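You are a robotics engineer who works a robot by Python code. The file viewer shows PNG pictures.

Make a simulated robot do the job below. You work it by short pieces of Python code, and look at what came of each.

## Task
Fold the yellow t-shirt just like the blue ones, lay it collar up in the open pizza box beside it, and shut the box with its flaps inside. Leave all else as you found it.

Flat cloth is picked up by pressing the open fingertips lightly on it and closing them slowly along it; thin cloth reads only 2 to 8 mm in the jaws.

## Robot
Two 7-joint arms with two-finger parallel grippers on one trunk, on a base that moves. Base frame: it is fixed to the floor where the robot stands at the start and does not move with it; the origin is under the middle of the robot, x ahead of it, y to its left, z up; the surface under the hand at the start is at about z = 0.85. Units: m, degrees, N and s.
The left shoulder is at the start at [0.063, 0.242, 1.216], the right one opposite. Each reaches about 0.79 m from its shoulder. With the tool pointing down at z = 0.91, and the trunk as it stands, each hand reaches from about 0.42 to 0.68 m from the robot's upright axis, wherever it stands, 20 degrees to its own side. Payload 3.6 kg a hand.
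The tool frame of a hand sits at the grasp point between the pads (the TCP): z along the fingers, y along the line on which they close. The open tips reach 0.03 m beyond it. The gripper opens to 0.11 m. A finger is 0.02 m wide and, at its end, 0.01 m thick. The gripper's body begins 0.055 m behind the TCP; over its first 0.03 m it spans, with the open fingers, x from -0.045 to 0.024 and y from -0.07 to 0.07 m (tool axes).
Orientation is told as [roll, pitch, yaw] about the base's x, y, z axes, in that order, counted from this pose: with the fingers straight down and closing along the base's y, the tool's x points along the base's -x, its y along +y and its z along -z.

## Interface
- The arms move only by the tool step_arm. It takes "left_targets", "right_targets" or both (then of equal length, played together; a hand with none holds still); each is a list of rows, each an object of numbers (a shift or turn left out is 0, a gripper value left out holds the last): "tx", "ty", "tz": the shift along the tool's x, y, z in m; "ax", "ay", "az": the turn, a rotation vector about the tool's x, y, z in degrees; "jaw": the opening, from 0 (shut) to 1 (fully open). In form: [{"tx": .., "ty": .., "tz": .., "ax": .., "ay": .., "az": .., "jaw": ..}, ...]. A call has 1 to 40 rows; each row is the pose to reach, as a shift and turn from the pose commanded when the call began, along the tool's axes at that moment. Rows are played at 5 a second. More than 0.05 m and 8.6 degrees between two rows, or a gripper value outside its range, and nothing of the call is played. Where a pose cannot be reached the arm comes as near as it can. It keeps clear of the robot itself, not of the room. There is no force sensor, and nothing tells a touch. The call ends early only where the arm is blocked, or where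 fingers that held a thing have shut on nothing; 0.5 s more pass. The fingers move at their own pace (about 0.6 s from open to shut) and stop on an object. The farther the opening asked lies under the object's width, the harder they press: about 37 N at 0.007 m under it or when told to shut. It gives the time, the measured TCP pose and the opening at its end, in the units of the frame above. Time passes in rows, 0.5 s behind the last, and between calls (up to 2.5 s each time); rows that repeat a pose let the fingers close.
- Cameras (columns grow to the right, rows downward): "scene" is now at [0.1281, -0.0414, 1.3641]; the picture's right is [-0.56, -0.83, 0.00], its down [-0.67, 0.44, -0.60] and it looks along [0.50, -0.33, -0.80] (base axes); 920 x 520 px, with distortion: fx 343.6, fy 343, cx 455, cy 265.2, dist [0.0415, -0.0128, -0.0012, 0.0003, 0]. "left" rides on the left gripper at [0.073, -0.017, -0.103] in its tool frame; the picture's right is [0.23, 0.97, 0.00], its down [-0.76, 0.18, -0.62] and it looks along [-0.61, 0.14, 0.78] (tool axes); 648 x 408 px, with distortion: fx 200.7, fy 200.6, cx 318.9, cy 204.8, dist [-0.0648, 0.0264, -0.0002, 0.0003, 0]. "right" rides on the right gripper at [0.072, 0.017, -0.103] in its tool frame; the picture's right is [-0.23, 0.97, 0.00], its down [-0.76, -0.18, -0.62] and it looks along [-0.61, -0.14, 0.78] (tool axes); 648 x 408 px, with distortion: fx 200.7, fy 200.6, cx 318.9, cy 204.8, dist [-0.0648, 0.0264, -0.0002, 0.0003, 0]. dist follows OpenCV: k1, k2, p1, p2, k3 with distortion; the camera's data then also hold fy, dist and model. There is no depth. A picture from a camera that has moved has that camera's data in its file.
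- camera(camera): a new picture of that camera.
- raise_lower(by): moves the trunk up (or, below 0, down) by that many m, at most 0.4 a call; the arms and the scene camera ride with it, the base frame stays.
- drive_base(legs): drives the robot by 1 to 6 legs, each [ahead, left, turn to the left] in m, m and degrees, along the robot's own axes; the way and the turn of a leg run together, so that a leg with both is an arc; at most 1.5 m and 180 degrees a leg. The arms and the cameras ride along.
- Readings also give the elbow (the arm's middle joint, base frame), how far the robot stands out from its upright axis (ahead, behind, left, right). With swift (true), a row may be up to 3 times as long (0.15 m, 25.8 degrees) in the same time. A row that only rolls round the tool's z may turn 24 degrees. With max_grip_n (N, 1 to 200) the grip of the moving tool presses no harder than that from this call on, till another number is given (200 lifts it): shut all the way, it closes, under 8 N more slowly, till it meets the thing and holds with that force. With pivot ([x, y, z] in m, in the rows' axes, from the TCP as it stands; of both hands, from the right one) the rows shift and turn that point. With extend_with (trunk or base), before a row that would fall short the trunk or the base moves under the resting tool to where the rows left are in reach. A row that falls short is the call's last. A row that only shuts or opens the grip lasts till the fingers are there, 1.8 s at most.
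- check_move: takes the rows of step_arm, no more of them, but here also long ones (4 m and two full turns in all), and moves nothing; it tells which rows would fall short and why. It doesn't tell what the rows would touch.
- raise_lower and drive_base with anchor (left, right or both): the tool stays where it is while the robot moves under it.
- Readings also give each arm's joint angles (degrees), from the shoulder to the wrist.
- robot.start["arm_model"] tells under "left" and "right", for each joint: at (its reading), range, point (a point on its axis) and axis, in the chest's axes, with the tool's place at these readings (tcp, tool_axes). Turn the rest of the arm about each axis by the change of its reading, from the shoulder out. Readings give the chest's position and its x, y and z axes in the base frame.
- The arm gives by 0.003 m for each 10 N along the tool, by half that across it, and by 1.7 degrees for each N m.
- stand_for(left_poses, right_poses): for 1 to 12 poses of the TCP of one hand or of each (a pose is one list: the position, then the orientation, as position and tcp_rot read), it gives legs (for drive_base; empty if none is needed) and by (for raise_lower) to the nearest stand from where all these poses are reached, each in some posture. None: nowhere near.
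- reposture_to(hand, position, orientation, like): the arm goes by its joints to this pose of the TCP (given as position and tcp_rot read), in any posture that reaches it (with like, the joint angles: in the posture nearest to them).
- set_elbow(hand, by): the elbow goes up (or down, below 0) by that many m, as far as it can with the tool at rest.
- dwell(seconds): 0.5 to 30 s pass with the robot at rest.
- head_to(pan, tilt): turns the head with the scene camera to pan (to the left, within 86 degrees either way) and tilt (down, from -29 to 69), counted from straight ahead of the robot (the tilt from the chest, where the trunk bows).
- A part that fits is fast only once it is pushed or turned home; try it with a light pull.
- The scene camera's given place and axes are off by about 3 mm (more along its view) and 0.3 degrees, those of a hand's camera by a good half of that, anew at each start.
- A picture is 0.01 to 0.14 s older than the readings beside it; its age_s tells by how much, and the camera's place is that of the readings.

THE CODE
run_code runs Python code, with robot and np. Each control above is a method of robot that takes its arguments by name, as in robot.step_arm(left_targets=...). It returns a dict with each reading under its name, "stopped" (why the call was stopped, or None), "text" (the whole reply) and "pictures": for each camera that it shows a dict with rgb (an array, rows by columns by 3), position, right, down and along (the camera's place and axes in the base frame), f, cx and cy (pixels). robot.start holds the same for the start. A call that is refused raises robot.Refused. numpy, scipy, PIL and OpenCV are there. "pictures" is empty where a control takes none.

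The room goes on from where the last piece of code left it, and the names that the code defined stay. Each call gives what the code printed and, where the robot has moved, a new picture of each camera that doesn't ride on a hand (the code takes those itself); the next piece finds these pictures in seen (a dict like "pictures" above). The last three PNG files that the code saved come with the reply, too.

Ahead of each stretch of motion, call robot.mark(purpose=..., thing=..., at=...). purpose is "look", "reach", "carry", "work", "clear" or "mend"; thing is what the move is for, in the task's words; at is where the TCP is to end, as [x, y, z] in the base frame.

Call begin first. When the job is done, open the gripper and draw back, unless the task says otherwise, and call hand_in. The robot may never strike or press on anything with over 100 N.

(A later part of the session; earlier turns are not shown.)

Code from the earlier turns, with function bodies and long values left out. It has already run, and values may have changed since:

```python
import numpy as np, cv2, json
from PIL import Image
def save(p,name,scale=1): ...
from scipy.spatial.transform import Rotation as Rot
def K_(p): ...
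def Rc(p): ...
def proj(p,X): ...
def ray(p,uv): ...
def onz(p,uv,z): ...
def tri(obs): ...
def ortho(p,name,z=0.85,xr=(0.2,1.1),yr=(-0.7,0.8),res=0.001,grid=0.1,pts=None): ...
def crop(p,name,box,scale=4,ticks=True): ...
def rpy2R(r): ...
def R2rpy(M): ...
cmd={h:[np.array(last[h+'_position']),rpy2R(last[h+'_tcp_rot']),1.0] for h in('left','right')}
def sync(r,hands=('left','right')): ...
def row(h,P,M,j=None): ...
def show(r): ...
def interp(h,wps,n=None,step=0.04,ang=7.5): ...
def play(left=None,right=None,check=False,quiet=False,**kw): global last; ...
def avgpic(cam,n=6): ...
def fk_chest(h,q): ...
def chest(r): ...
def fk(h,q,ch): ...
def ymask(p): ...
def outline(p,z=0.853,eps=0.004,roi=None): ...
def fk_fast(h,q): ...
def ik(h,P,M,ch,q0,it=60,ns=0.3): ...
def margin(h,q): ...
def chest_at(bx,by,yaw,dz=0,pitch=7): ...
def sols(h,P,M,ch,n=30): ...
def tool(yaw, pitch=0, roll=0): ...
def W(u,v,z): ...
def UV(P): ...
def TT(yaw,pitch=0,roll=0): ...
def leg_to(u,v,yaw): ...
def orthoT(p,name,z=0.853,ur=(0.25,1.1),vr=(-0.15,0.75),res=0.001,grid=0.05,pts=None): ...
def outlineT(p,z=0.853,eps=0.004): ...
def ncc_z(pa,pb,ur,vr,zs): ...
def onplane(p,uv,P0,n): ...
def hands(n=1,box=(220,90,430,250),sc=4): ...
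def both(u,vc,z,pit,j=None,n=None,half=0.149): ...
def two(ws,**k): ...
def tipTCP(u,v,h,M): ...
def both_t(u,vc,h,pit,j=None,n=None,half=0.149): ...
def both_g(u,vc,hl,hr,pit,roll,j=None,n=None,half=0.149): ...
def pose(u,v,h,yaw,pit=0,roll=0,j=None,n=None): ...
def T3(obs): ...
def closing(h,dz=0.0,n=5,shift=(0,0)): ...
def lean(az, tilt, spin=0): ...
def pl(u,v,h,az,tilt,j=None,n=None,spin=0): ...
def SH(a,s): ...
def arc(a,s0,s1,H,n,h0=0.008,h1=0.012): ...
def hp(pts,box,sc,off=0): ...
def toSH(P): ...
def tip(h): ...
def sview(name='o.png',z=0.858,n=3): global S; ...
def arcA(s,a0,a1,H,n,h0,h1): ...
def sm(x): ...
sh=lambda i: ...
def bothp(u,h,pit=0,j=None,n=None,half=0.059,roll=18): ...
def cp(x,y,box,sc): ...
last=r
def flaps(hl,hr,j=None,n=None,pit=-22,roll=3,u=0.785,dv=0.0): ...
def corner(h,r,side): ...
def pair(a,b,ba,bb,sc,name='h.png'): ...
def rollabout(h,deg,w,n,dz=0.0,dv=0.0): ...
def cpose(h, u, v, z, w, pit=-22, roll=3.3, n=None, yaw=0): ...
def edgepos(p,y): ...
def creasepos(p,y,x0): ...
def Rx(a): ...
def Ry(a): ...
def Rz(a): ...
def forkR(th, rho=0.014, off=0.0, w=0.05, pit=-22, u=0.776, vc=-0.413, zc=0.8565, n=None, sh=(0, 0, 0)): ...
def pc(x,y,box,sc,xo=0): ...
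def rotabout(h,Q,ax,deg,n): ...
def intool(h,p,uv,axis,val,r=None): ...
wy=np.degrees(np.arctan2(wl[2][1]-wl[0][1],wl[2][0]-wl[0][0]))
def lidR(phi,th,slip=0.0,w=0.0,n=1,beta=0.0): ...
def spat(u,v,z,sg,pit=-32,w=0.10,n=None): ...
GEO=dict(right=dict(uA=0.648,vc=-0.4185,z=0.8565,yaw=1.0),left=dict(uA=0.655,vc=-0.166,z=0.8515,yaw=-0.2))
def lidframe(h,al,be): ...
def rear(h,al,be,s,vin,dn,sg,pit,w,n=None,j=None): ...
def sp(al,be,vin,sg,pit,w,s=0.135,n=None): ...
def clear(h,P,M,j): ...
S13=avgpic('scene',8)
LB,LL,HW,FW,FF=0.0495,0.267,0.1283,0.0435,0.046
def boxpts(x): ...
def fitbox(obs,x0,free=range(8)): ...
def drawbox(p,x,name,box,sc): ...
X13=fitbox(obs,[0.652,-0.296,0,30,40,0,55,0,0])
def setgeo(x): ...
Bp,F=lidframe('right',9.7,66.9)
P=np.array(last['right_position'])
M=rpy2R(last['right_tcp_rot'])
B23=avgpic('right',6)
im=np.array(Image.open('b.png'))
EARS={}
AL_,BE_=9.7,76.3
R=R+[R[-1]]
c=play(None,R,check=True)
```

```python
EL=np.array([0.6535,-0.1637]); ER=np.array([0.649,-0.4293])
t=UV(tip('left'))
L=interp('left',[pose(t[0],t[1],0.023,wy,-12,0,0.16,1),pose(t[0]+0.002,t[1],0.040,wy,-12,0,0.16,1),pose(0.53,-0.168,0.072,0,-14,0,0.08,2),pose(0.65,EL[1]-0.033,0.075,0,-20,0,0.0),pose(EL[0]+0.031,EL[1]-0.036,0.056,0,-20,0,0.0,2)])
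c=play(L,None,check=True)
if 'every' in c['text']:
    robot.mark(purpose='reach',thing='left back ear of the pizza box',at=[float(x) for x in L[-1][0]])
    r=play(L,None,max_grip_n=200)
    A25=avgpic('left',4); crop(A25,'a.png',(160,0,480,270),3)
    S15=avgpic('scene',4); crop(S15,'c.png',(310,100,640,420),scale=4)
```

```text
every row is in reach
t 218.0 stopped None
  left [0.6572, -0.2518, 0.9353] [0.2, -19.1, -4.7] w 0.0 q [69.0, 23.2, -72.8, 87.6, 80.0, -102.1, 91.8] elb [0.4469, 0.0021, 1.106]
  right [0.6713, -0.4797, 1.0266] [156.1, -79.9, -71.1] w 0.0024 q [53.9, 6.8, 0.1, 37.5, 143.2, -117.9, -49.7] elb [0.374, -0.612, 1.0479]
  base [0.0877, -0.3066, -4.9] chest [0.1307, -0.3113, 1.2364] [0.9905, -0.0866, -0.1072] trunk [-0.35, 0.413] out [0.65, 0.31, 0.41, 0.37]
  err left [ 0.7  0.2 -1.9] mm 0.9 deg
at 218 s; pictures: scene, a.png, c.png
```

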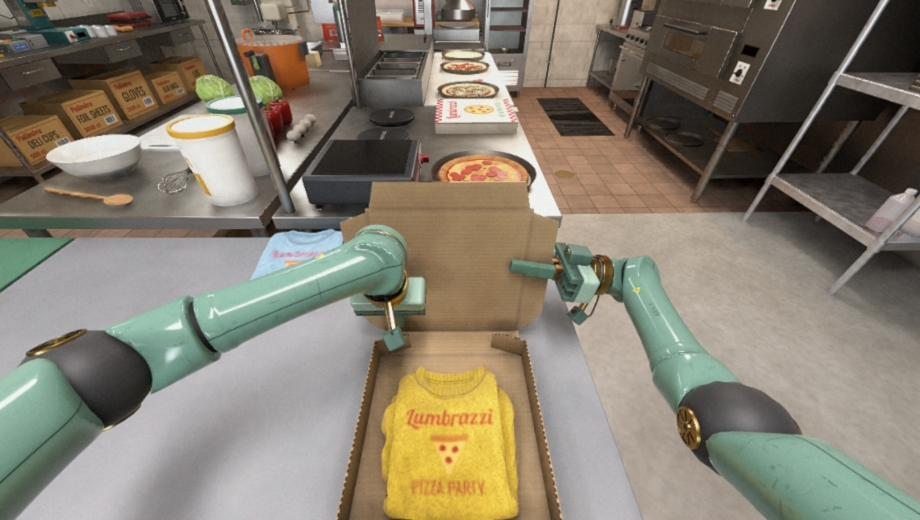

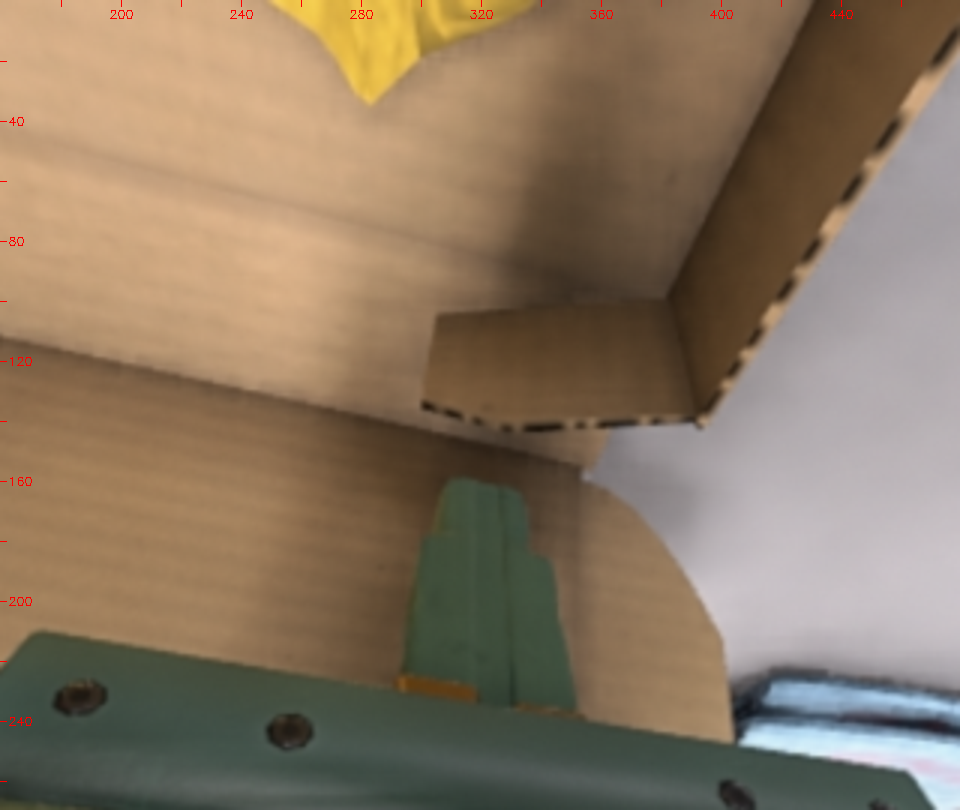

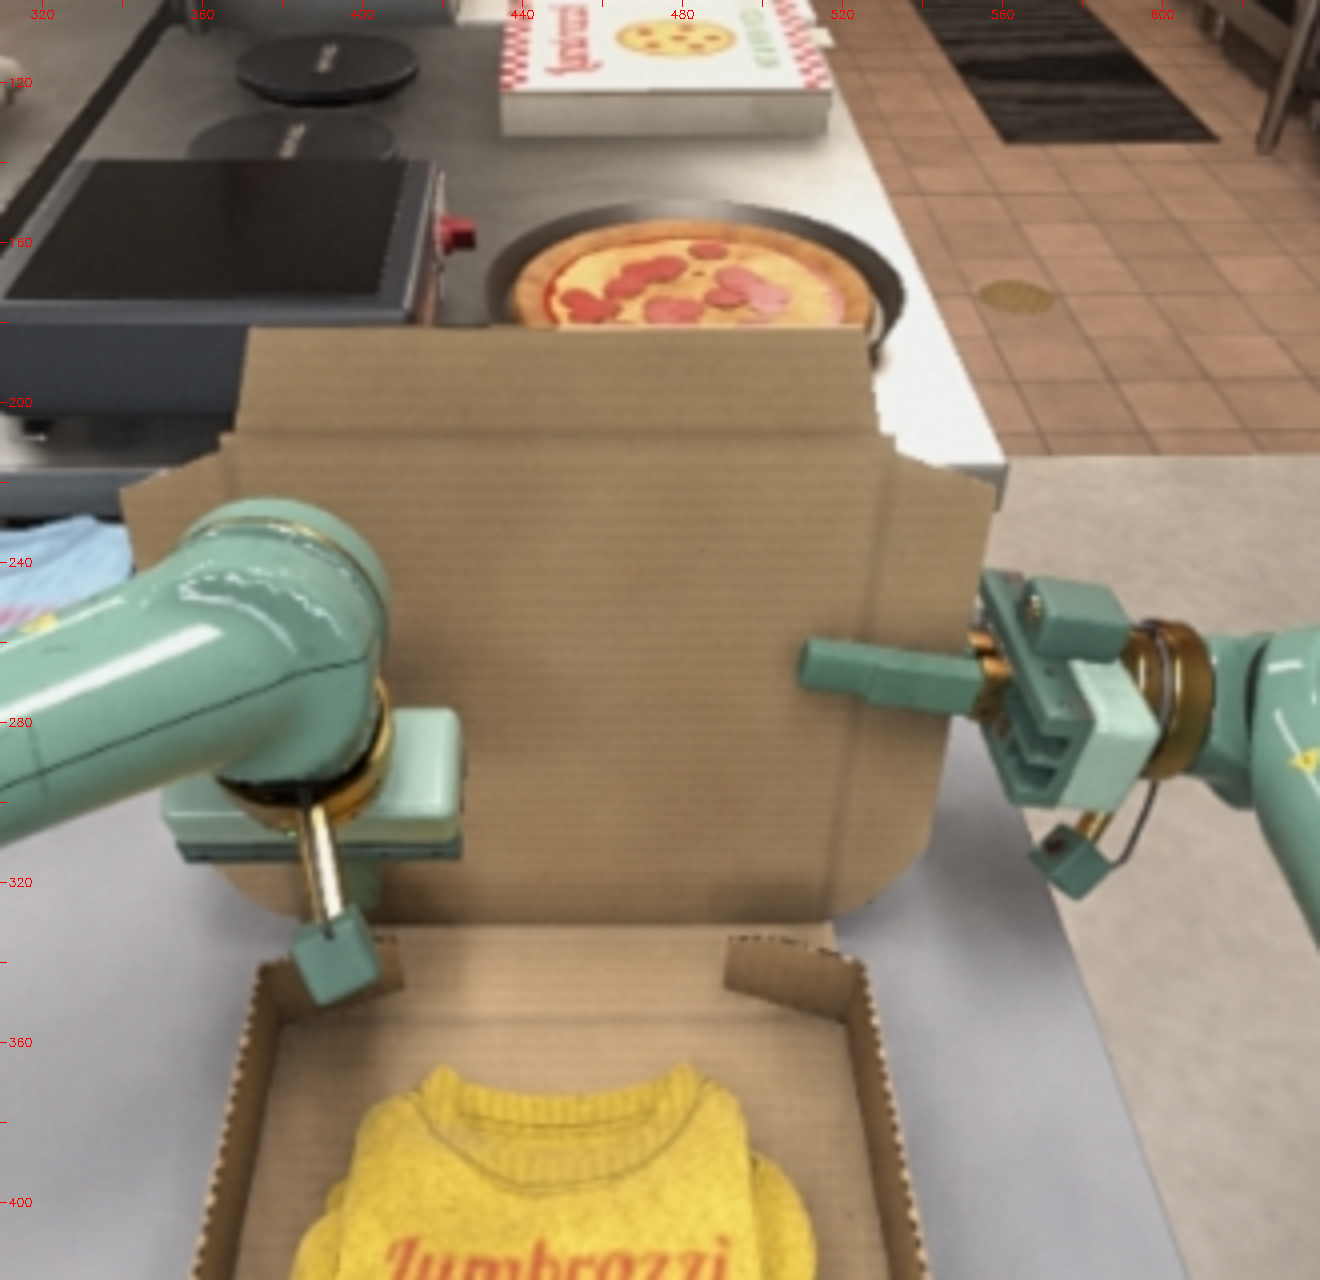

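```python
bx=(160,0)
root=UV(onz(A25,[pc(668,298,bx,3)],0.8525)[0]); tb=UV(onz(A25,[pc(436,315,bx,3)],0.855)[0]); tt=UV(onz(A25,[pc(700,422,bx,3),pc(510,430,bx,3)],0.899)[0])
print(root.round(4),tb.round(4),tt.round(4),[UV(x).round(4) for x in onz(A25,[pc(510,432,bx,3)],0.897)],'B',[UV(x).round(4) for x in onz(A25,[pc(580,466,bx,3),pc(200,383,bx,3)],0.860)],'collar',[UV(x).round(4) for x in onz(A25,[pc(370,104,bx,3),pc(420,55,bx,3),pc(535,5,bx,3)],0.872)])
EL=root[:2]
def earpose(k,E,du,dv,h,n=1,pit=-20,roll=0): return pose(E[0]+du,E[1]-k*dv,h,0,pit,roll,0.0,n)
arc=[(0.034,0.036),(0.017,0.043),(0.003,0.046),(-0.008,0.042),(-0.015,0.036)]
L=interp('left',[earpose(1,EL,0.034,0.036,0.026,2)]+[earpose(1,EL,a,b,0.026) for a,b in arc[1:]])
c=play(L,None,check=True)
if 'every' in c['text'] and abs(root[0]-0.652)<0.008:
    robot.mark(purpose='work',thing='left back ear of the pizza box',at=[float(x) for x in L[-1][0]])
    r=play(L,None)
    A26=avgpic('left',4); crop(A26,'a.png',(160,0,480,270),3)
```

```text
[ 0.6469 -0.161   0.8525] [ 0.6659 -0.2191  0.855 ] [ 0.6485 -0.158   0.899 ] [array([ 0.6645, -0.197 ,  0.897 ])] B [array([ 0.7022, -0.1652,  0.86  ]), array([ 0.7014, -0.2852,  0.86  ])] collar [array([ 0.6174, -0.2373,  0.872 ]), array([ 0.6084, -0.2291,  0.872 ]), array([ 0.5979, -0.2113,  0.872 ])]
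every row is in reach
t 219.6 stopped None
  left [0.605, -0.245, 0.9058] [0.2, -19.3, -4.8] w 0.0 q [63.7, 27.7, -75.4, 99.3, 76.1, -103.3, 99.9] elb [0.4281, 0.0261, 1.085]
  right [0.671, -0.4795, 1.0266] [155.5, -79.9, -70.2] w 0.0024 q [54.2, 6.8, -0.1, 37.2, 143.3, -118.3, -49.6] elb [0.3741, -0.6121, 1.0491]
  base [0.0877, -0.3066, -4.9] chest [0.1307, -0.3113, 1.2364] [0.9905, -0.0866, -0.1071] trunk [-0.35, 0.413] out [0.65, 0.31, 0.43, 0.37]
  err left [ 0.7  0.1 -1.4] mm 0.8 deg
at 220 s; pictures: scene, a.png
```

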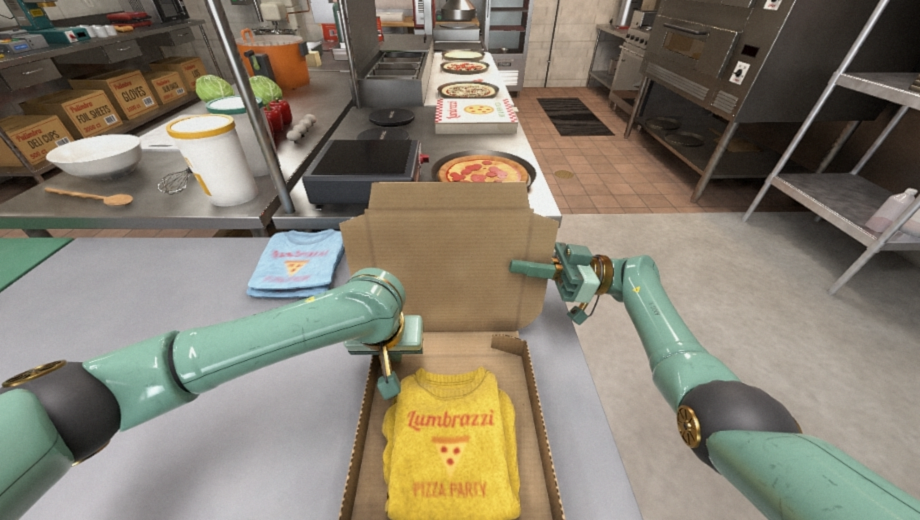

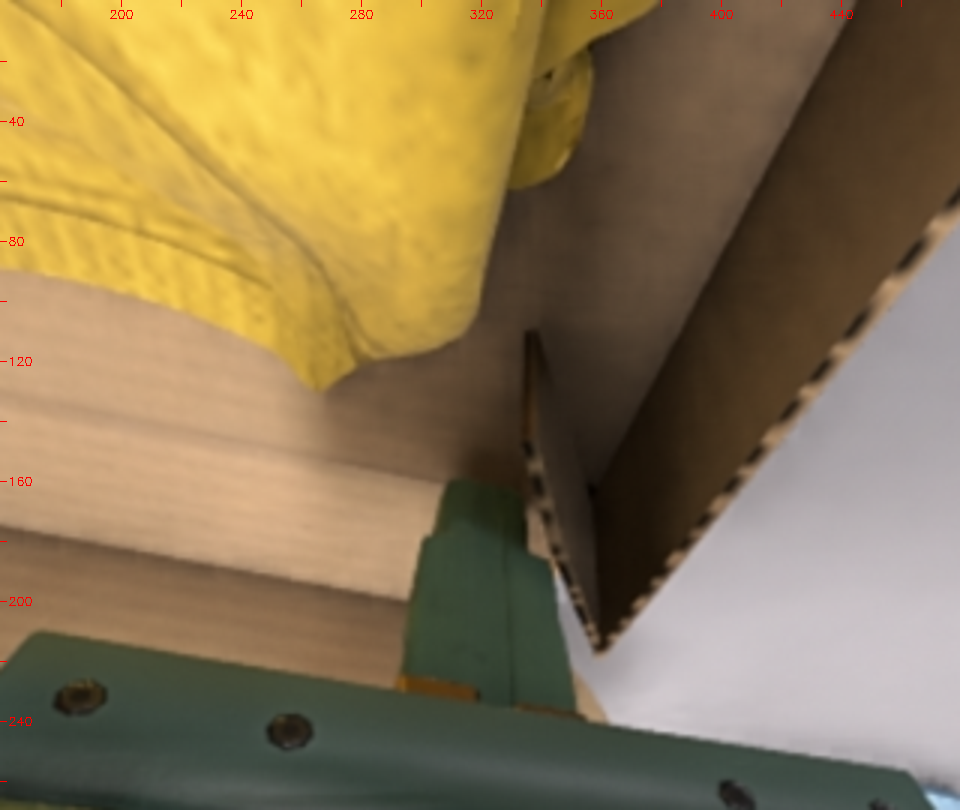

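```python
ER=np.array([0.6455,-0.4270])
L=interp('left',[earpose(1,EL,-0.010,0.042,0.045,1),earpose(1,EL,-0.003,0.06,0.066,1,pit=-21,roll=-3),pose(0.655,-0.35,0.068,0,-25,-18,0.0),earpose(-1,ER,0.032,0.036,0.056,2,pit=-25,roll=-20)])
c=play(L,None,check=True)
if 'every' in c['text']:
    robot.mark(purpose='reach',thing='right back ear of the pizza box',at=[float(x) for x in L[-1][0]])
    r=play(L,None)
    A27=avgpic('left',4); crop(A27,'a.png',(160,0,648,270),3)
    S16=avgpic('scene',4); crop(S16,'c.png',(310,200,640,420),scale=4)
```

```text
every row is in reach
t 221.7 stopped None
  left [0.6337, -0.4319, 0.9329] [-20.1, -24.4, -4.5] w 0.0 q [64.3, 4.2, -70.2, 76.4, 65.3, -80.8, 85.3] elb [0.4409, -0.1, 1.0779]
  right [0.6711, -0.4798, 1.0265] [155.7, -79.9, -70.5] w 0.0024 q [54.1, 6.9, 0.0, 37.3, 143.3, -118.2, -49.6] elb [0.3741, -0.6121, 1.0491]
  base [0.0877, -0.3066, -4.9] chest [0.1308, -0.3114, 1.2364] [0.9905, -0.0866, -0.1072] trunk [-0.35, 0.413] out [0.65, 0.31, 0.31, 0.37]
  err left [ 0.  -0.1 -1.6] mm 0.6 deg
at 222 s; pictures: scene, a.png, c.png
```

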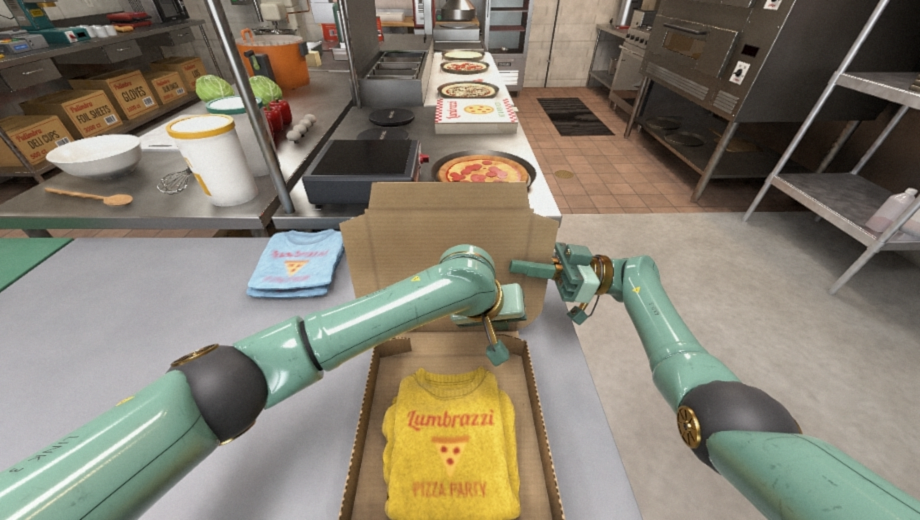

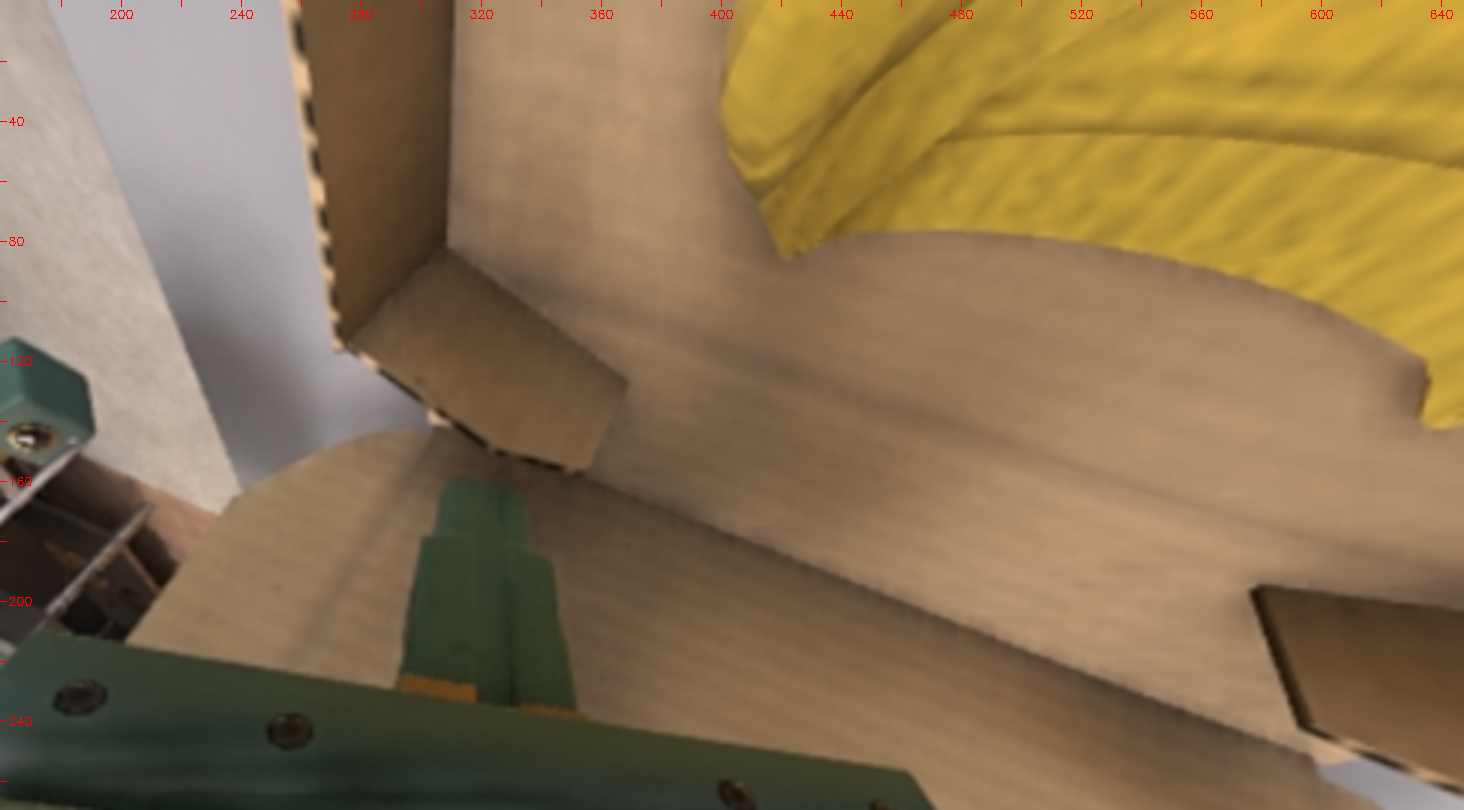

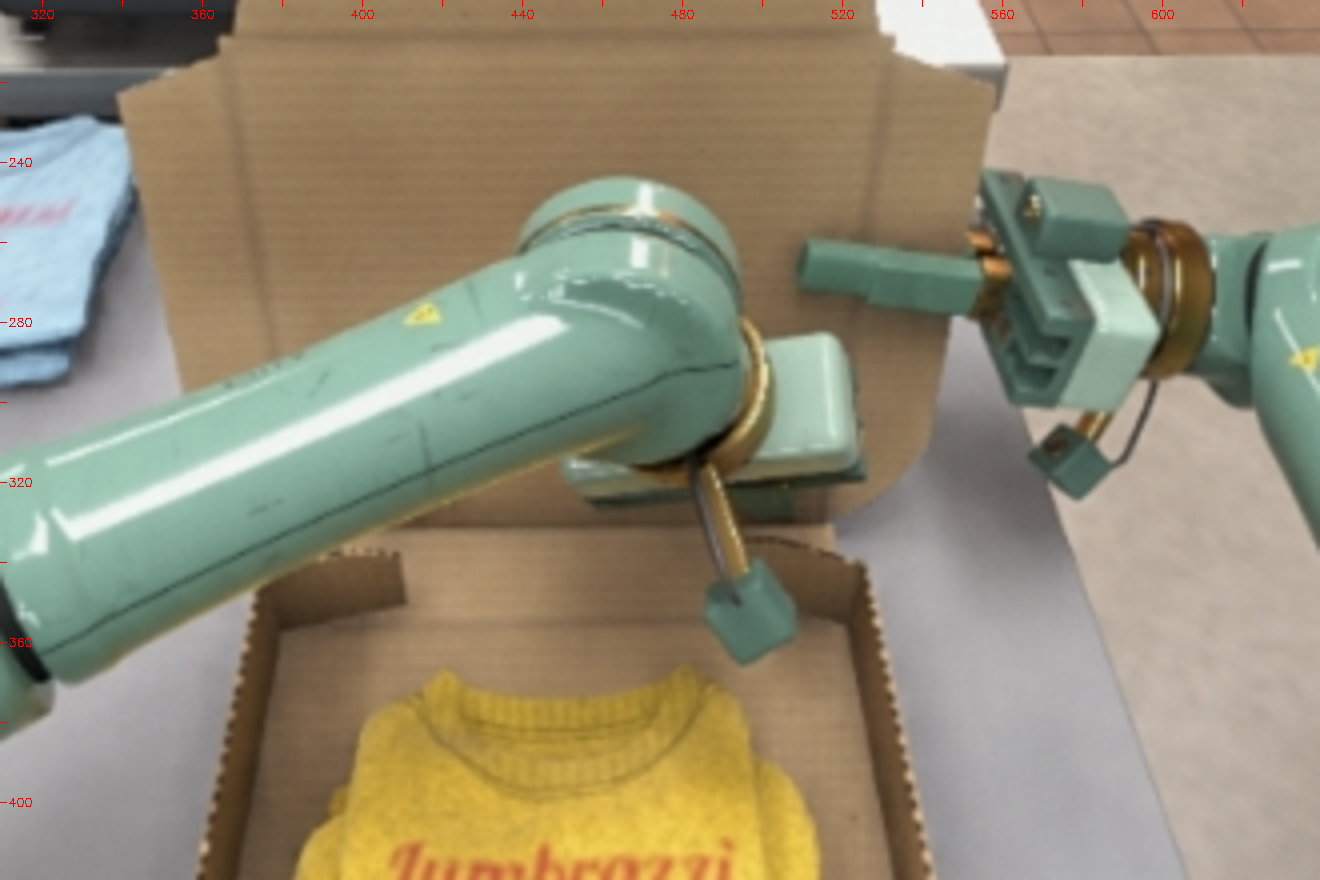

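```python
bx=(160,0)
f=lambda p,xy,z,b,s: UV(onz(p,[pc(*xy,b,s)],z)[0]).round(4)
print('R root',f(A27,(447,245),0.8525,bx,3),'R tip',f(A27,(628,382),0.855,bx,3),'L tip',f(A27,(1260,587),0.855,bx,3),'A',f(A27,(800,375),0.8525,bx,3),f(A27,(1200,497),0.8525,bx,3))
a=f(S16,(280,631),0.853,(310,200),4); b=f(S16,(406,602),0.8555,(310,200),4); print('scene L',a,b,np.degrees(np.arctan2(abs(b[1]-a[1]),b[0]-a[0])), 'A',f(S16,(430,625),0.853,(310,200),4))
a=f(A26,(593,488),0.8525,bx,3); b=f(A26,(537,332),0.855,bx,3); print('bent',a,b,np.degrees(np.arctan2(abs(b[1]-a[1]),b[0]-a[0])))
```

```text
R root [ 0.6457 -0.426   0.8525] R tip [ 0.6654 -0.3701  0.855 ] L tip [ 0.6607 -0.2155  0.855 ] A [ 0.649  -0.3314  0.8525] [ 0.6459 -0.243   0.8525]
scene L [ 0.6457 -0.1638  0.853 ] [ 0.6593 -0.2216  0.8555] 76.75948008481285 A [ 0.648  -0.2336  0.853 ]
bent [ 0.6375 -0.1633  0.8525] [ 0.5936 -0.1933  0.855 ] 145.65241978991
at 222 s; pictures: none, as the robot has not moved
```

```python
ER=np.array([0.6457,-0.4260])
arc=[(0.018,0.043),(0.003,0.046),(-0.009,0.042),(-0.019,0.033),(-0.026,0.024),(-0.029,0.0155)]
L=interp('left',[earpose(-1,ER,0.0365,0.036,0.027,2,-25,-20)]+[earpose(-1,ER,a,b,0.027,1,-25,-20) for a,b in arc])
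c=play(L,None,check=True)
if 'every' in c['text']:
    robot.mark(purpose='work',thing='right back ear of the pizza box',at=[float(x) for x in L[-1][0]])
    r=play(L,None)
    A28=avgpic('left',4); crop(A28,'a.png',(160,0,480,270),4)
```

```text
every row is in reach
t 223.6 stopped None
  left [0.5721, -0.4459, 0.9044] [-20.0, -24.6, -4.5] w 0.0 q [57.8, 4.3, -73.4, 85.8, 58.0, -84.7, 95.3] elb [0.4199, -0.0981, 1.047]
  right [0.671, -0.4802, 1.0265] [155.2, -80.0, -70.1] w 0.0024 q [54.0, 6.9, -0.1, 37.4, 143.2, -118.1, -49.5] elb [0.374, -0.6128, 1.049]
  base [0.0877, -0.3066, -4.9] chest [0.1306, -0.3116, 1.2364] [0.9905, -0.0866, -0.1071] trunk [-0.35, 0.413] out [0.65, 0.31, 0.3, 0.37]
  err left [ 0.6  0.6 -1.1] mm 0.4 deg
at 224 s; pictures: scene, a.png
```

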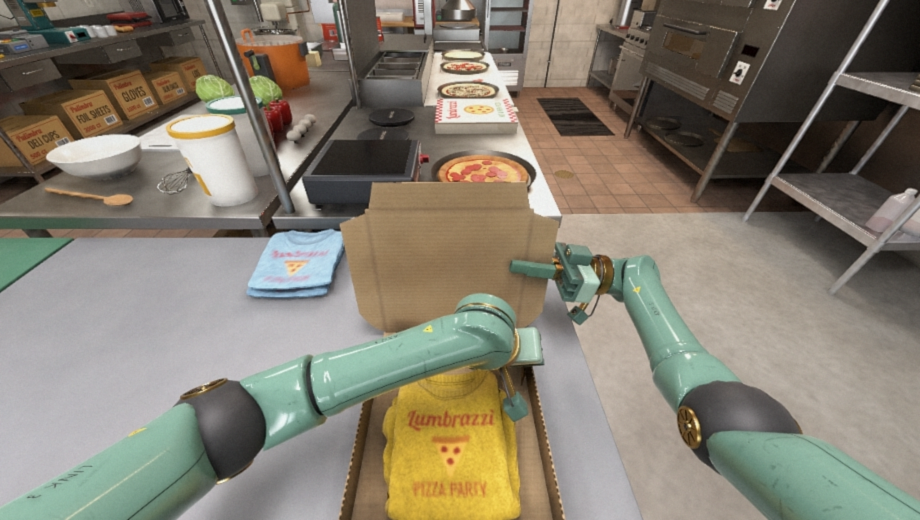

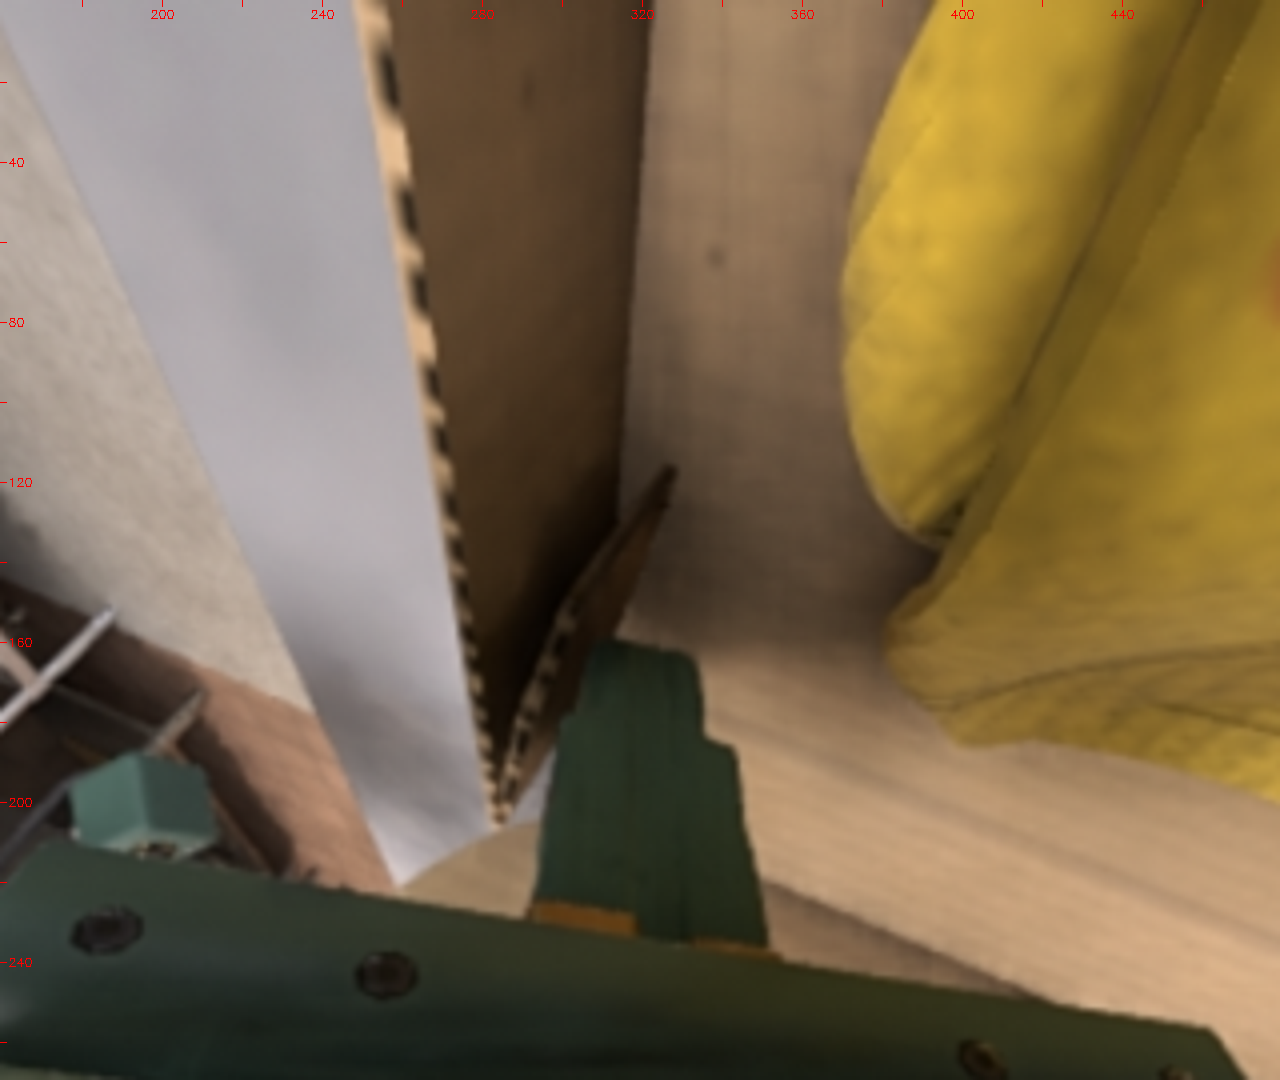

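```python
EL=np.array([0.6460,-0.1622])
L=interp('left',[earpose(-1,ER,-0.030,0.0115,0.027,2,-25,-20),earpose(-1,ER,-0.026,0.022,0.046,1,-25,-20),earpose(-1,ER,-0.018,0.05,0.066,1,-24,-17),pose(0.665,-0.23,0.068,0,-20,0,0.0),earpose(1,EL,0.031,0.036,0.056,1)])
c=play(L,None,check=True)
if 'every' in c['text']:
    robot.mark(purpose='work',thing='back ears of the pizza box',at=[float(x) for x in L[-1][0]])
    r=play(L,None)
    A29=avgpic('left',4); crop(A29,'a.png',(0,0,480,270),3)
    S17=avgpic('scene',6); crop(S17,'c.png',(360,300,560,400),scale=7)
```

```text
every row is in reach
t 225.9 stopped None
  left [0.6496, -0.2494, 0.9347] [-0.2, -19.4, -4.4] w 0.0 q [65.9, 23.8, -69.5, 90.2, 78.7, -104.8, 92.8] elb [0.44, 0.0062, 1.0952]
  right [0.6709, -0.4801, 1.0265] [155.5, -79.9, -70.2] w 0.0024 q [54.2, 6.9, -0.1, 36.9, 143.3, -118.4, -49.7] elb [0.3739, -0.6132, 1.0499]
  base [0.0877, -0.3066, -4.9] chest [0.1305, -0.3116, 1.237] [0.9905, -0.0867, -0.1067] trunk [-0.35, 0.413] out [0.65, 0.31, 0.41, 0.37]
  err left [ 0.5  0.5 -2.5] mm 0.6 deg
at 226 s; pictures: scene, a.png, c.png
```

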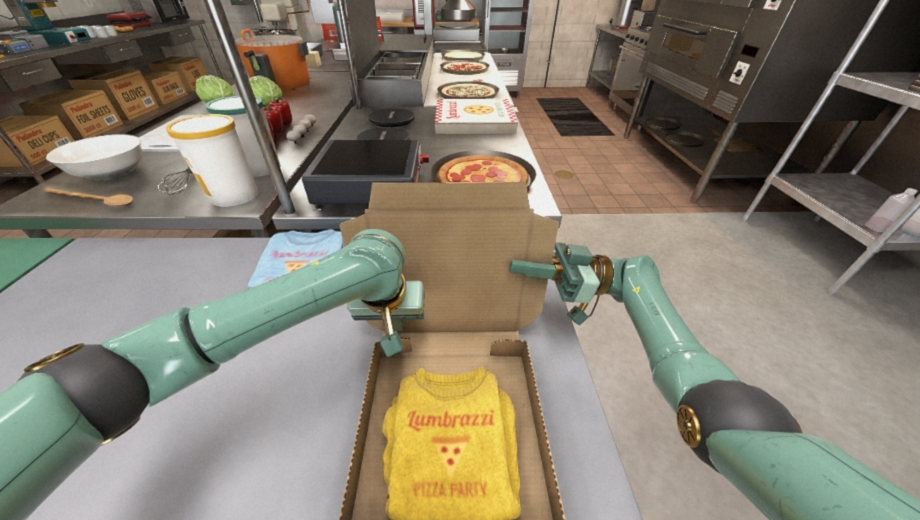

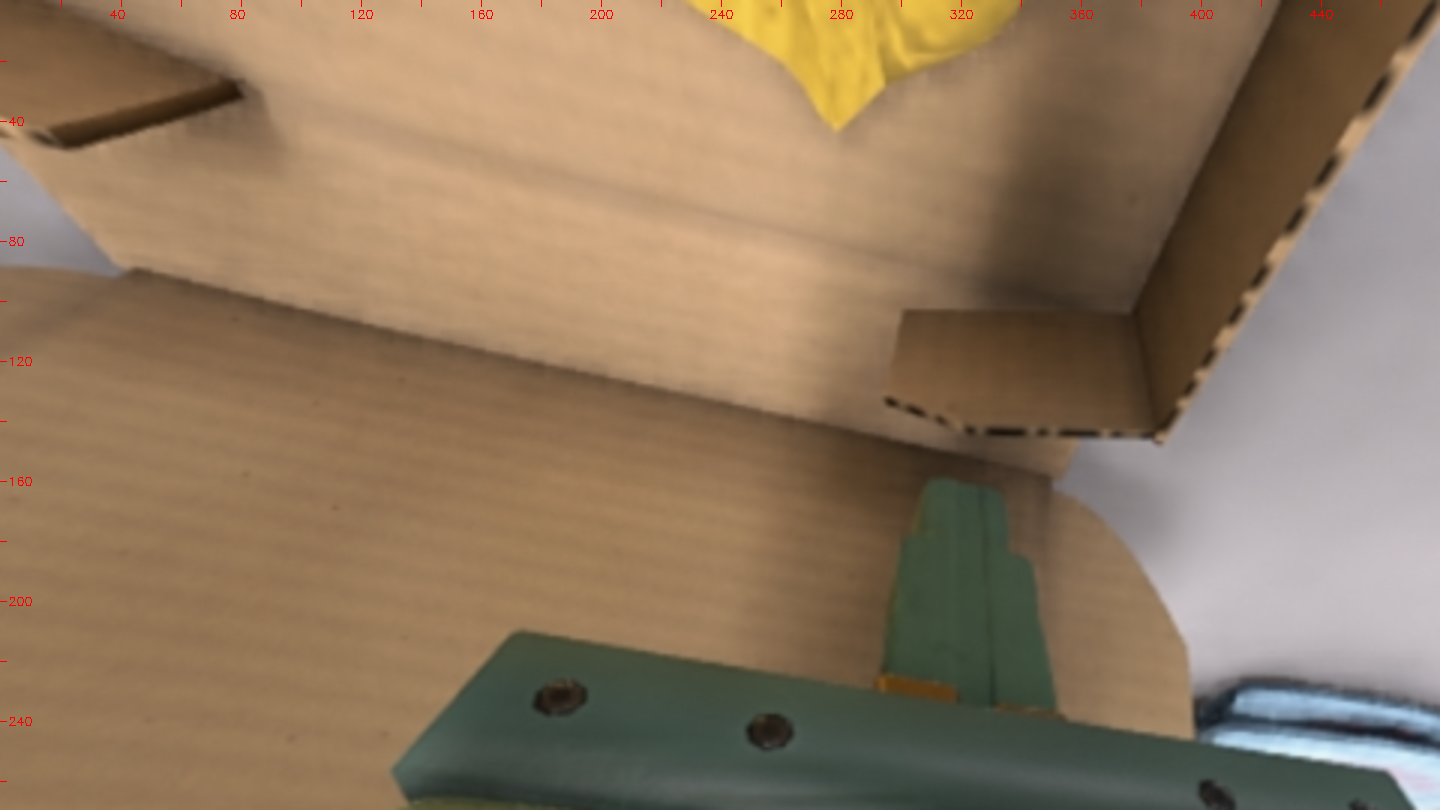

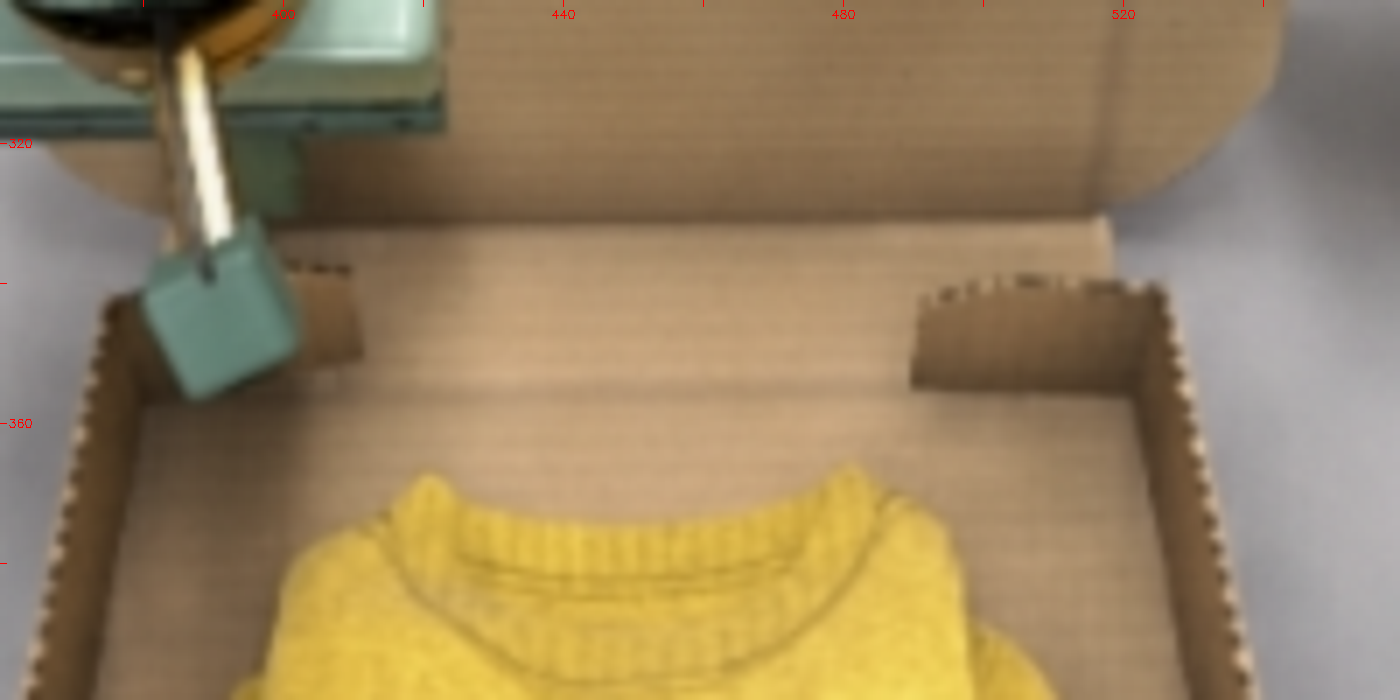

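```python
root=f(A29,(1132,313),0.8525,(0,0),3); print(root); EL=root[:2]
arc=[(0.015,0.043,2),(-0.001,0.046,5),(-0.014,0.041,8),(-0.025,0.032,11),(-0.032,0.023,14),(-0.035,0.0155,16),(-0.036,0.011,17)]
L=interp('left',[earpose(1,EL,0.032,0.036,0.027,2)]+[earpose(1,EL,a,b,0.027,1,-20,ro) for a,b,ro in arc])
c=play(L,None,check=True)
if 'every' in c['text']:
    robot.mark(purpose='work',thing='left back ear of the pizza box',at=[float(x) for x in L[-1][0]])
    r=play(L,None)
    A30=avgpic('left',4); crop(A30,'a.png',(160,0,480,270),4)
```

```text
[ 0.6437 -0.1624  0.8525]
every row is in reach
t 228.0 stopped None
  left [0.582, -0.23, 0.9063] [16.7, -19.3, -4.6] w 0.0 q [64.9, 22.6, -80.2, 99.4, 84.2, -128.5, 120.3] elb [0.436, -0.0021, 1.0839]
  right [0.6709, -0.4776, 1.0263] [154.2, -79.5, -68.9] w 0.0027 q [54.0, 6.6, 0.0, 37.0, 143.3, -118.0, -49.6] elb [0.374, -0.6111, 1.049]
  base [0.0877, -0.3066, -4.9] chest [0.1307, -0.3112, 1.237] [0.9905, -0.0866, -0.1068] trunk [-0.35, 0.413] out [0.65, 0.31, 0.39, 0.36]
  err left [ 0.2 -1.5 -0.7] mm 0.8 deg
at 228 s; pictures: scene, a.png
```

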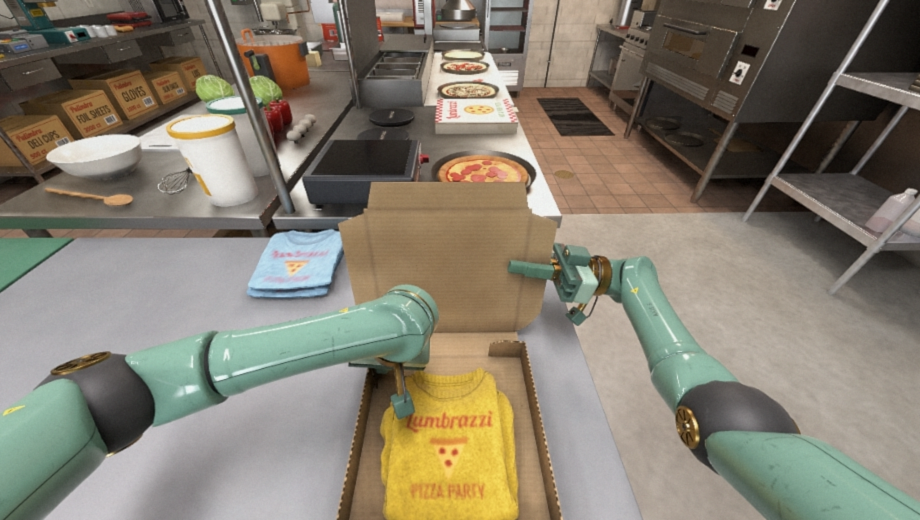

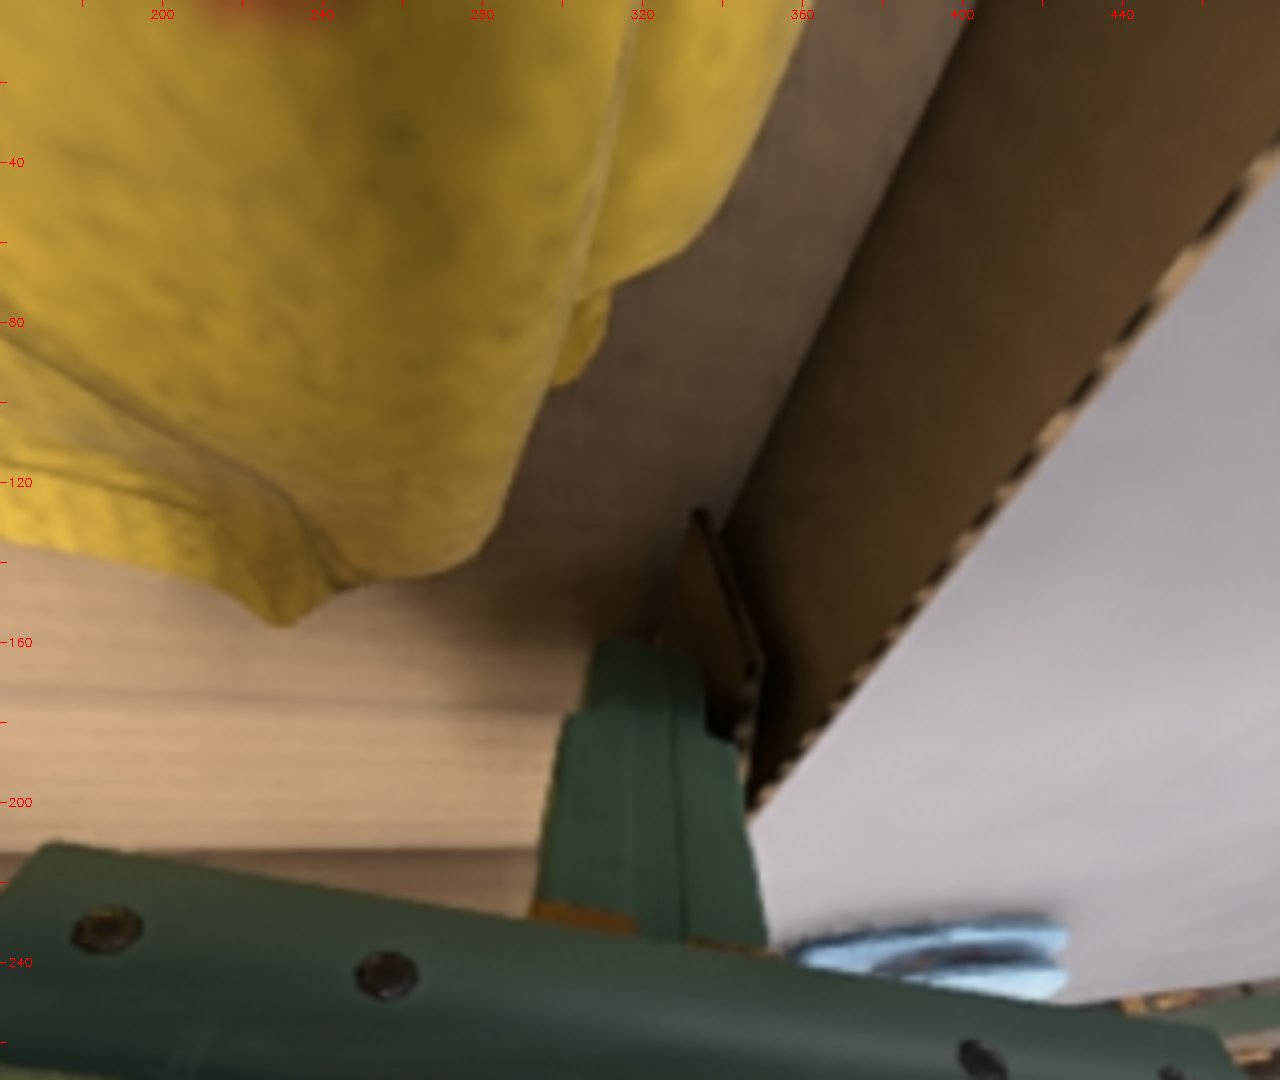

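```python
L=interp('left',[earpose(1,EL,-0.032,0.022,0.046,1,-20,16),earpose(1,EL,-0.04,0.026,0.068,1,-21,12),pose(0.50,-0.168,0.072,0,-25,1,0.2),pose(0.47,-0.163,0.060,0,-25,0,0.2,1)])
c=play(L,None,check=True)
if 'every' in c['text']:
    robot.mark(purpose='reach',thing='left wall of the pizza box',at=[float(x) for x in L[-1][0]])
    r=play(L,None)
    A31=avgpic('left',4); crop(A31,'a.png',(180,10,460,270),3)
    S18=avgpic('scene',6); crop(S18,'c.png',(330,170,580,400),scale=6)
```

```text
every row is in reach
t 229.8 stopped None
  left [0.4429, -0.1983, 0.941] [0.0, -24.4, -4.7] w 0.0219 q [57.2, 41.5, -81.8, 140.8, 77.1, -126.0, 134.3] elb [0.386, 0.0949, 1.08]
  right [0.6714, -0.4799, 1.0266] [155.8, -79.9, -70.7] w 0.0024 q [54.1, 6.8, 0.0, 37.1, 143.2, -118.1, -49.8] elb [0.3738, -0.6119, 1.0489]
  base [0.0877, -0.3066, -4.9] chest [0.1306, -0.3114, 1.237] [0.9905, -0.0867, -0.1068] trunk [-0.35, 0.413] out [0.65, 0.31, 0.49, 0.37]
  err left [-0.2  0.1  0.8] mm 0.6 deg
at 230 s; pictures: scene, a.png, c.png
```

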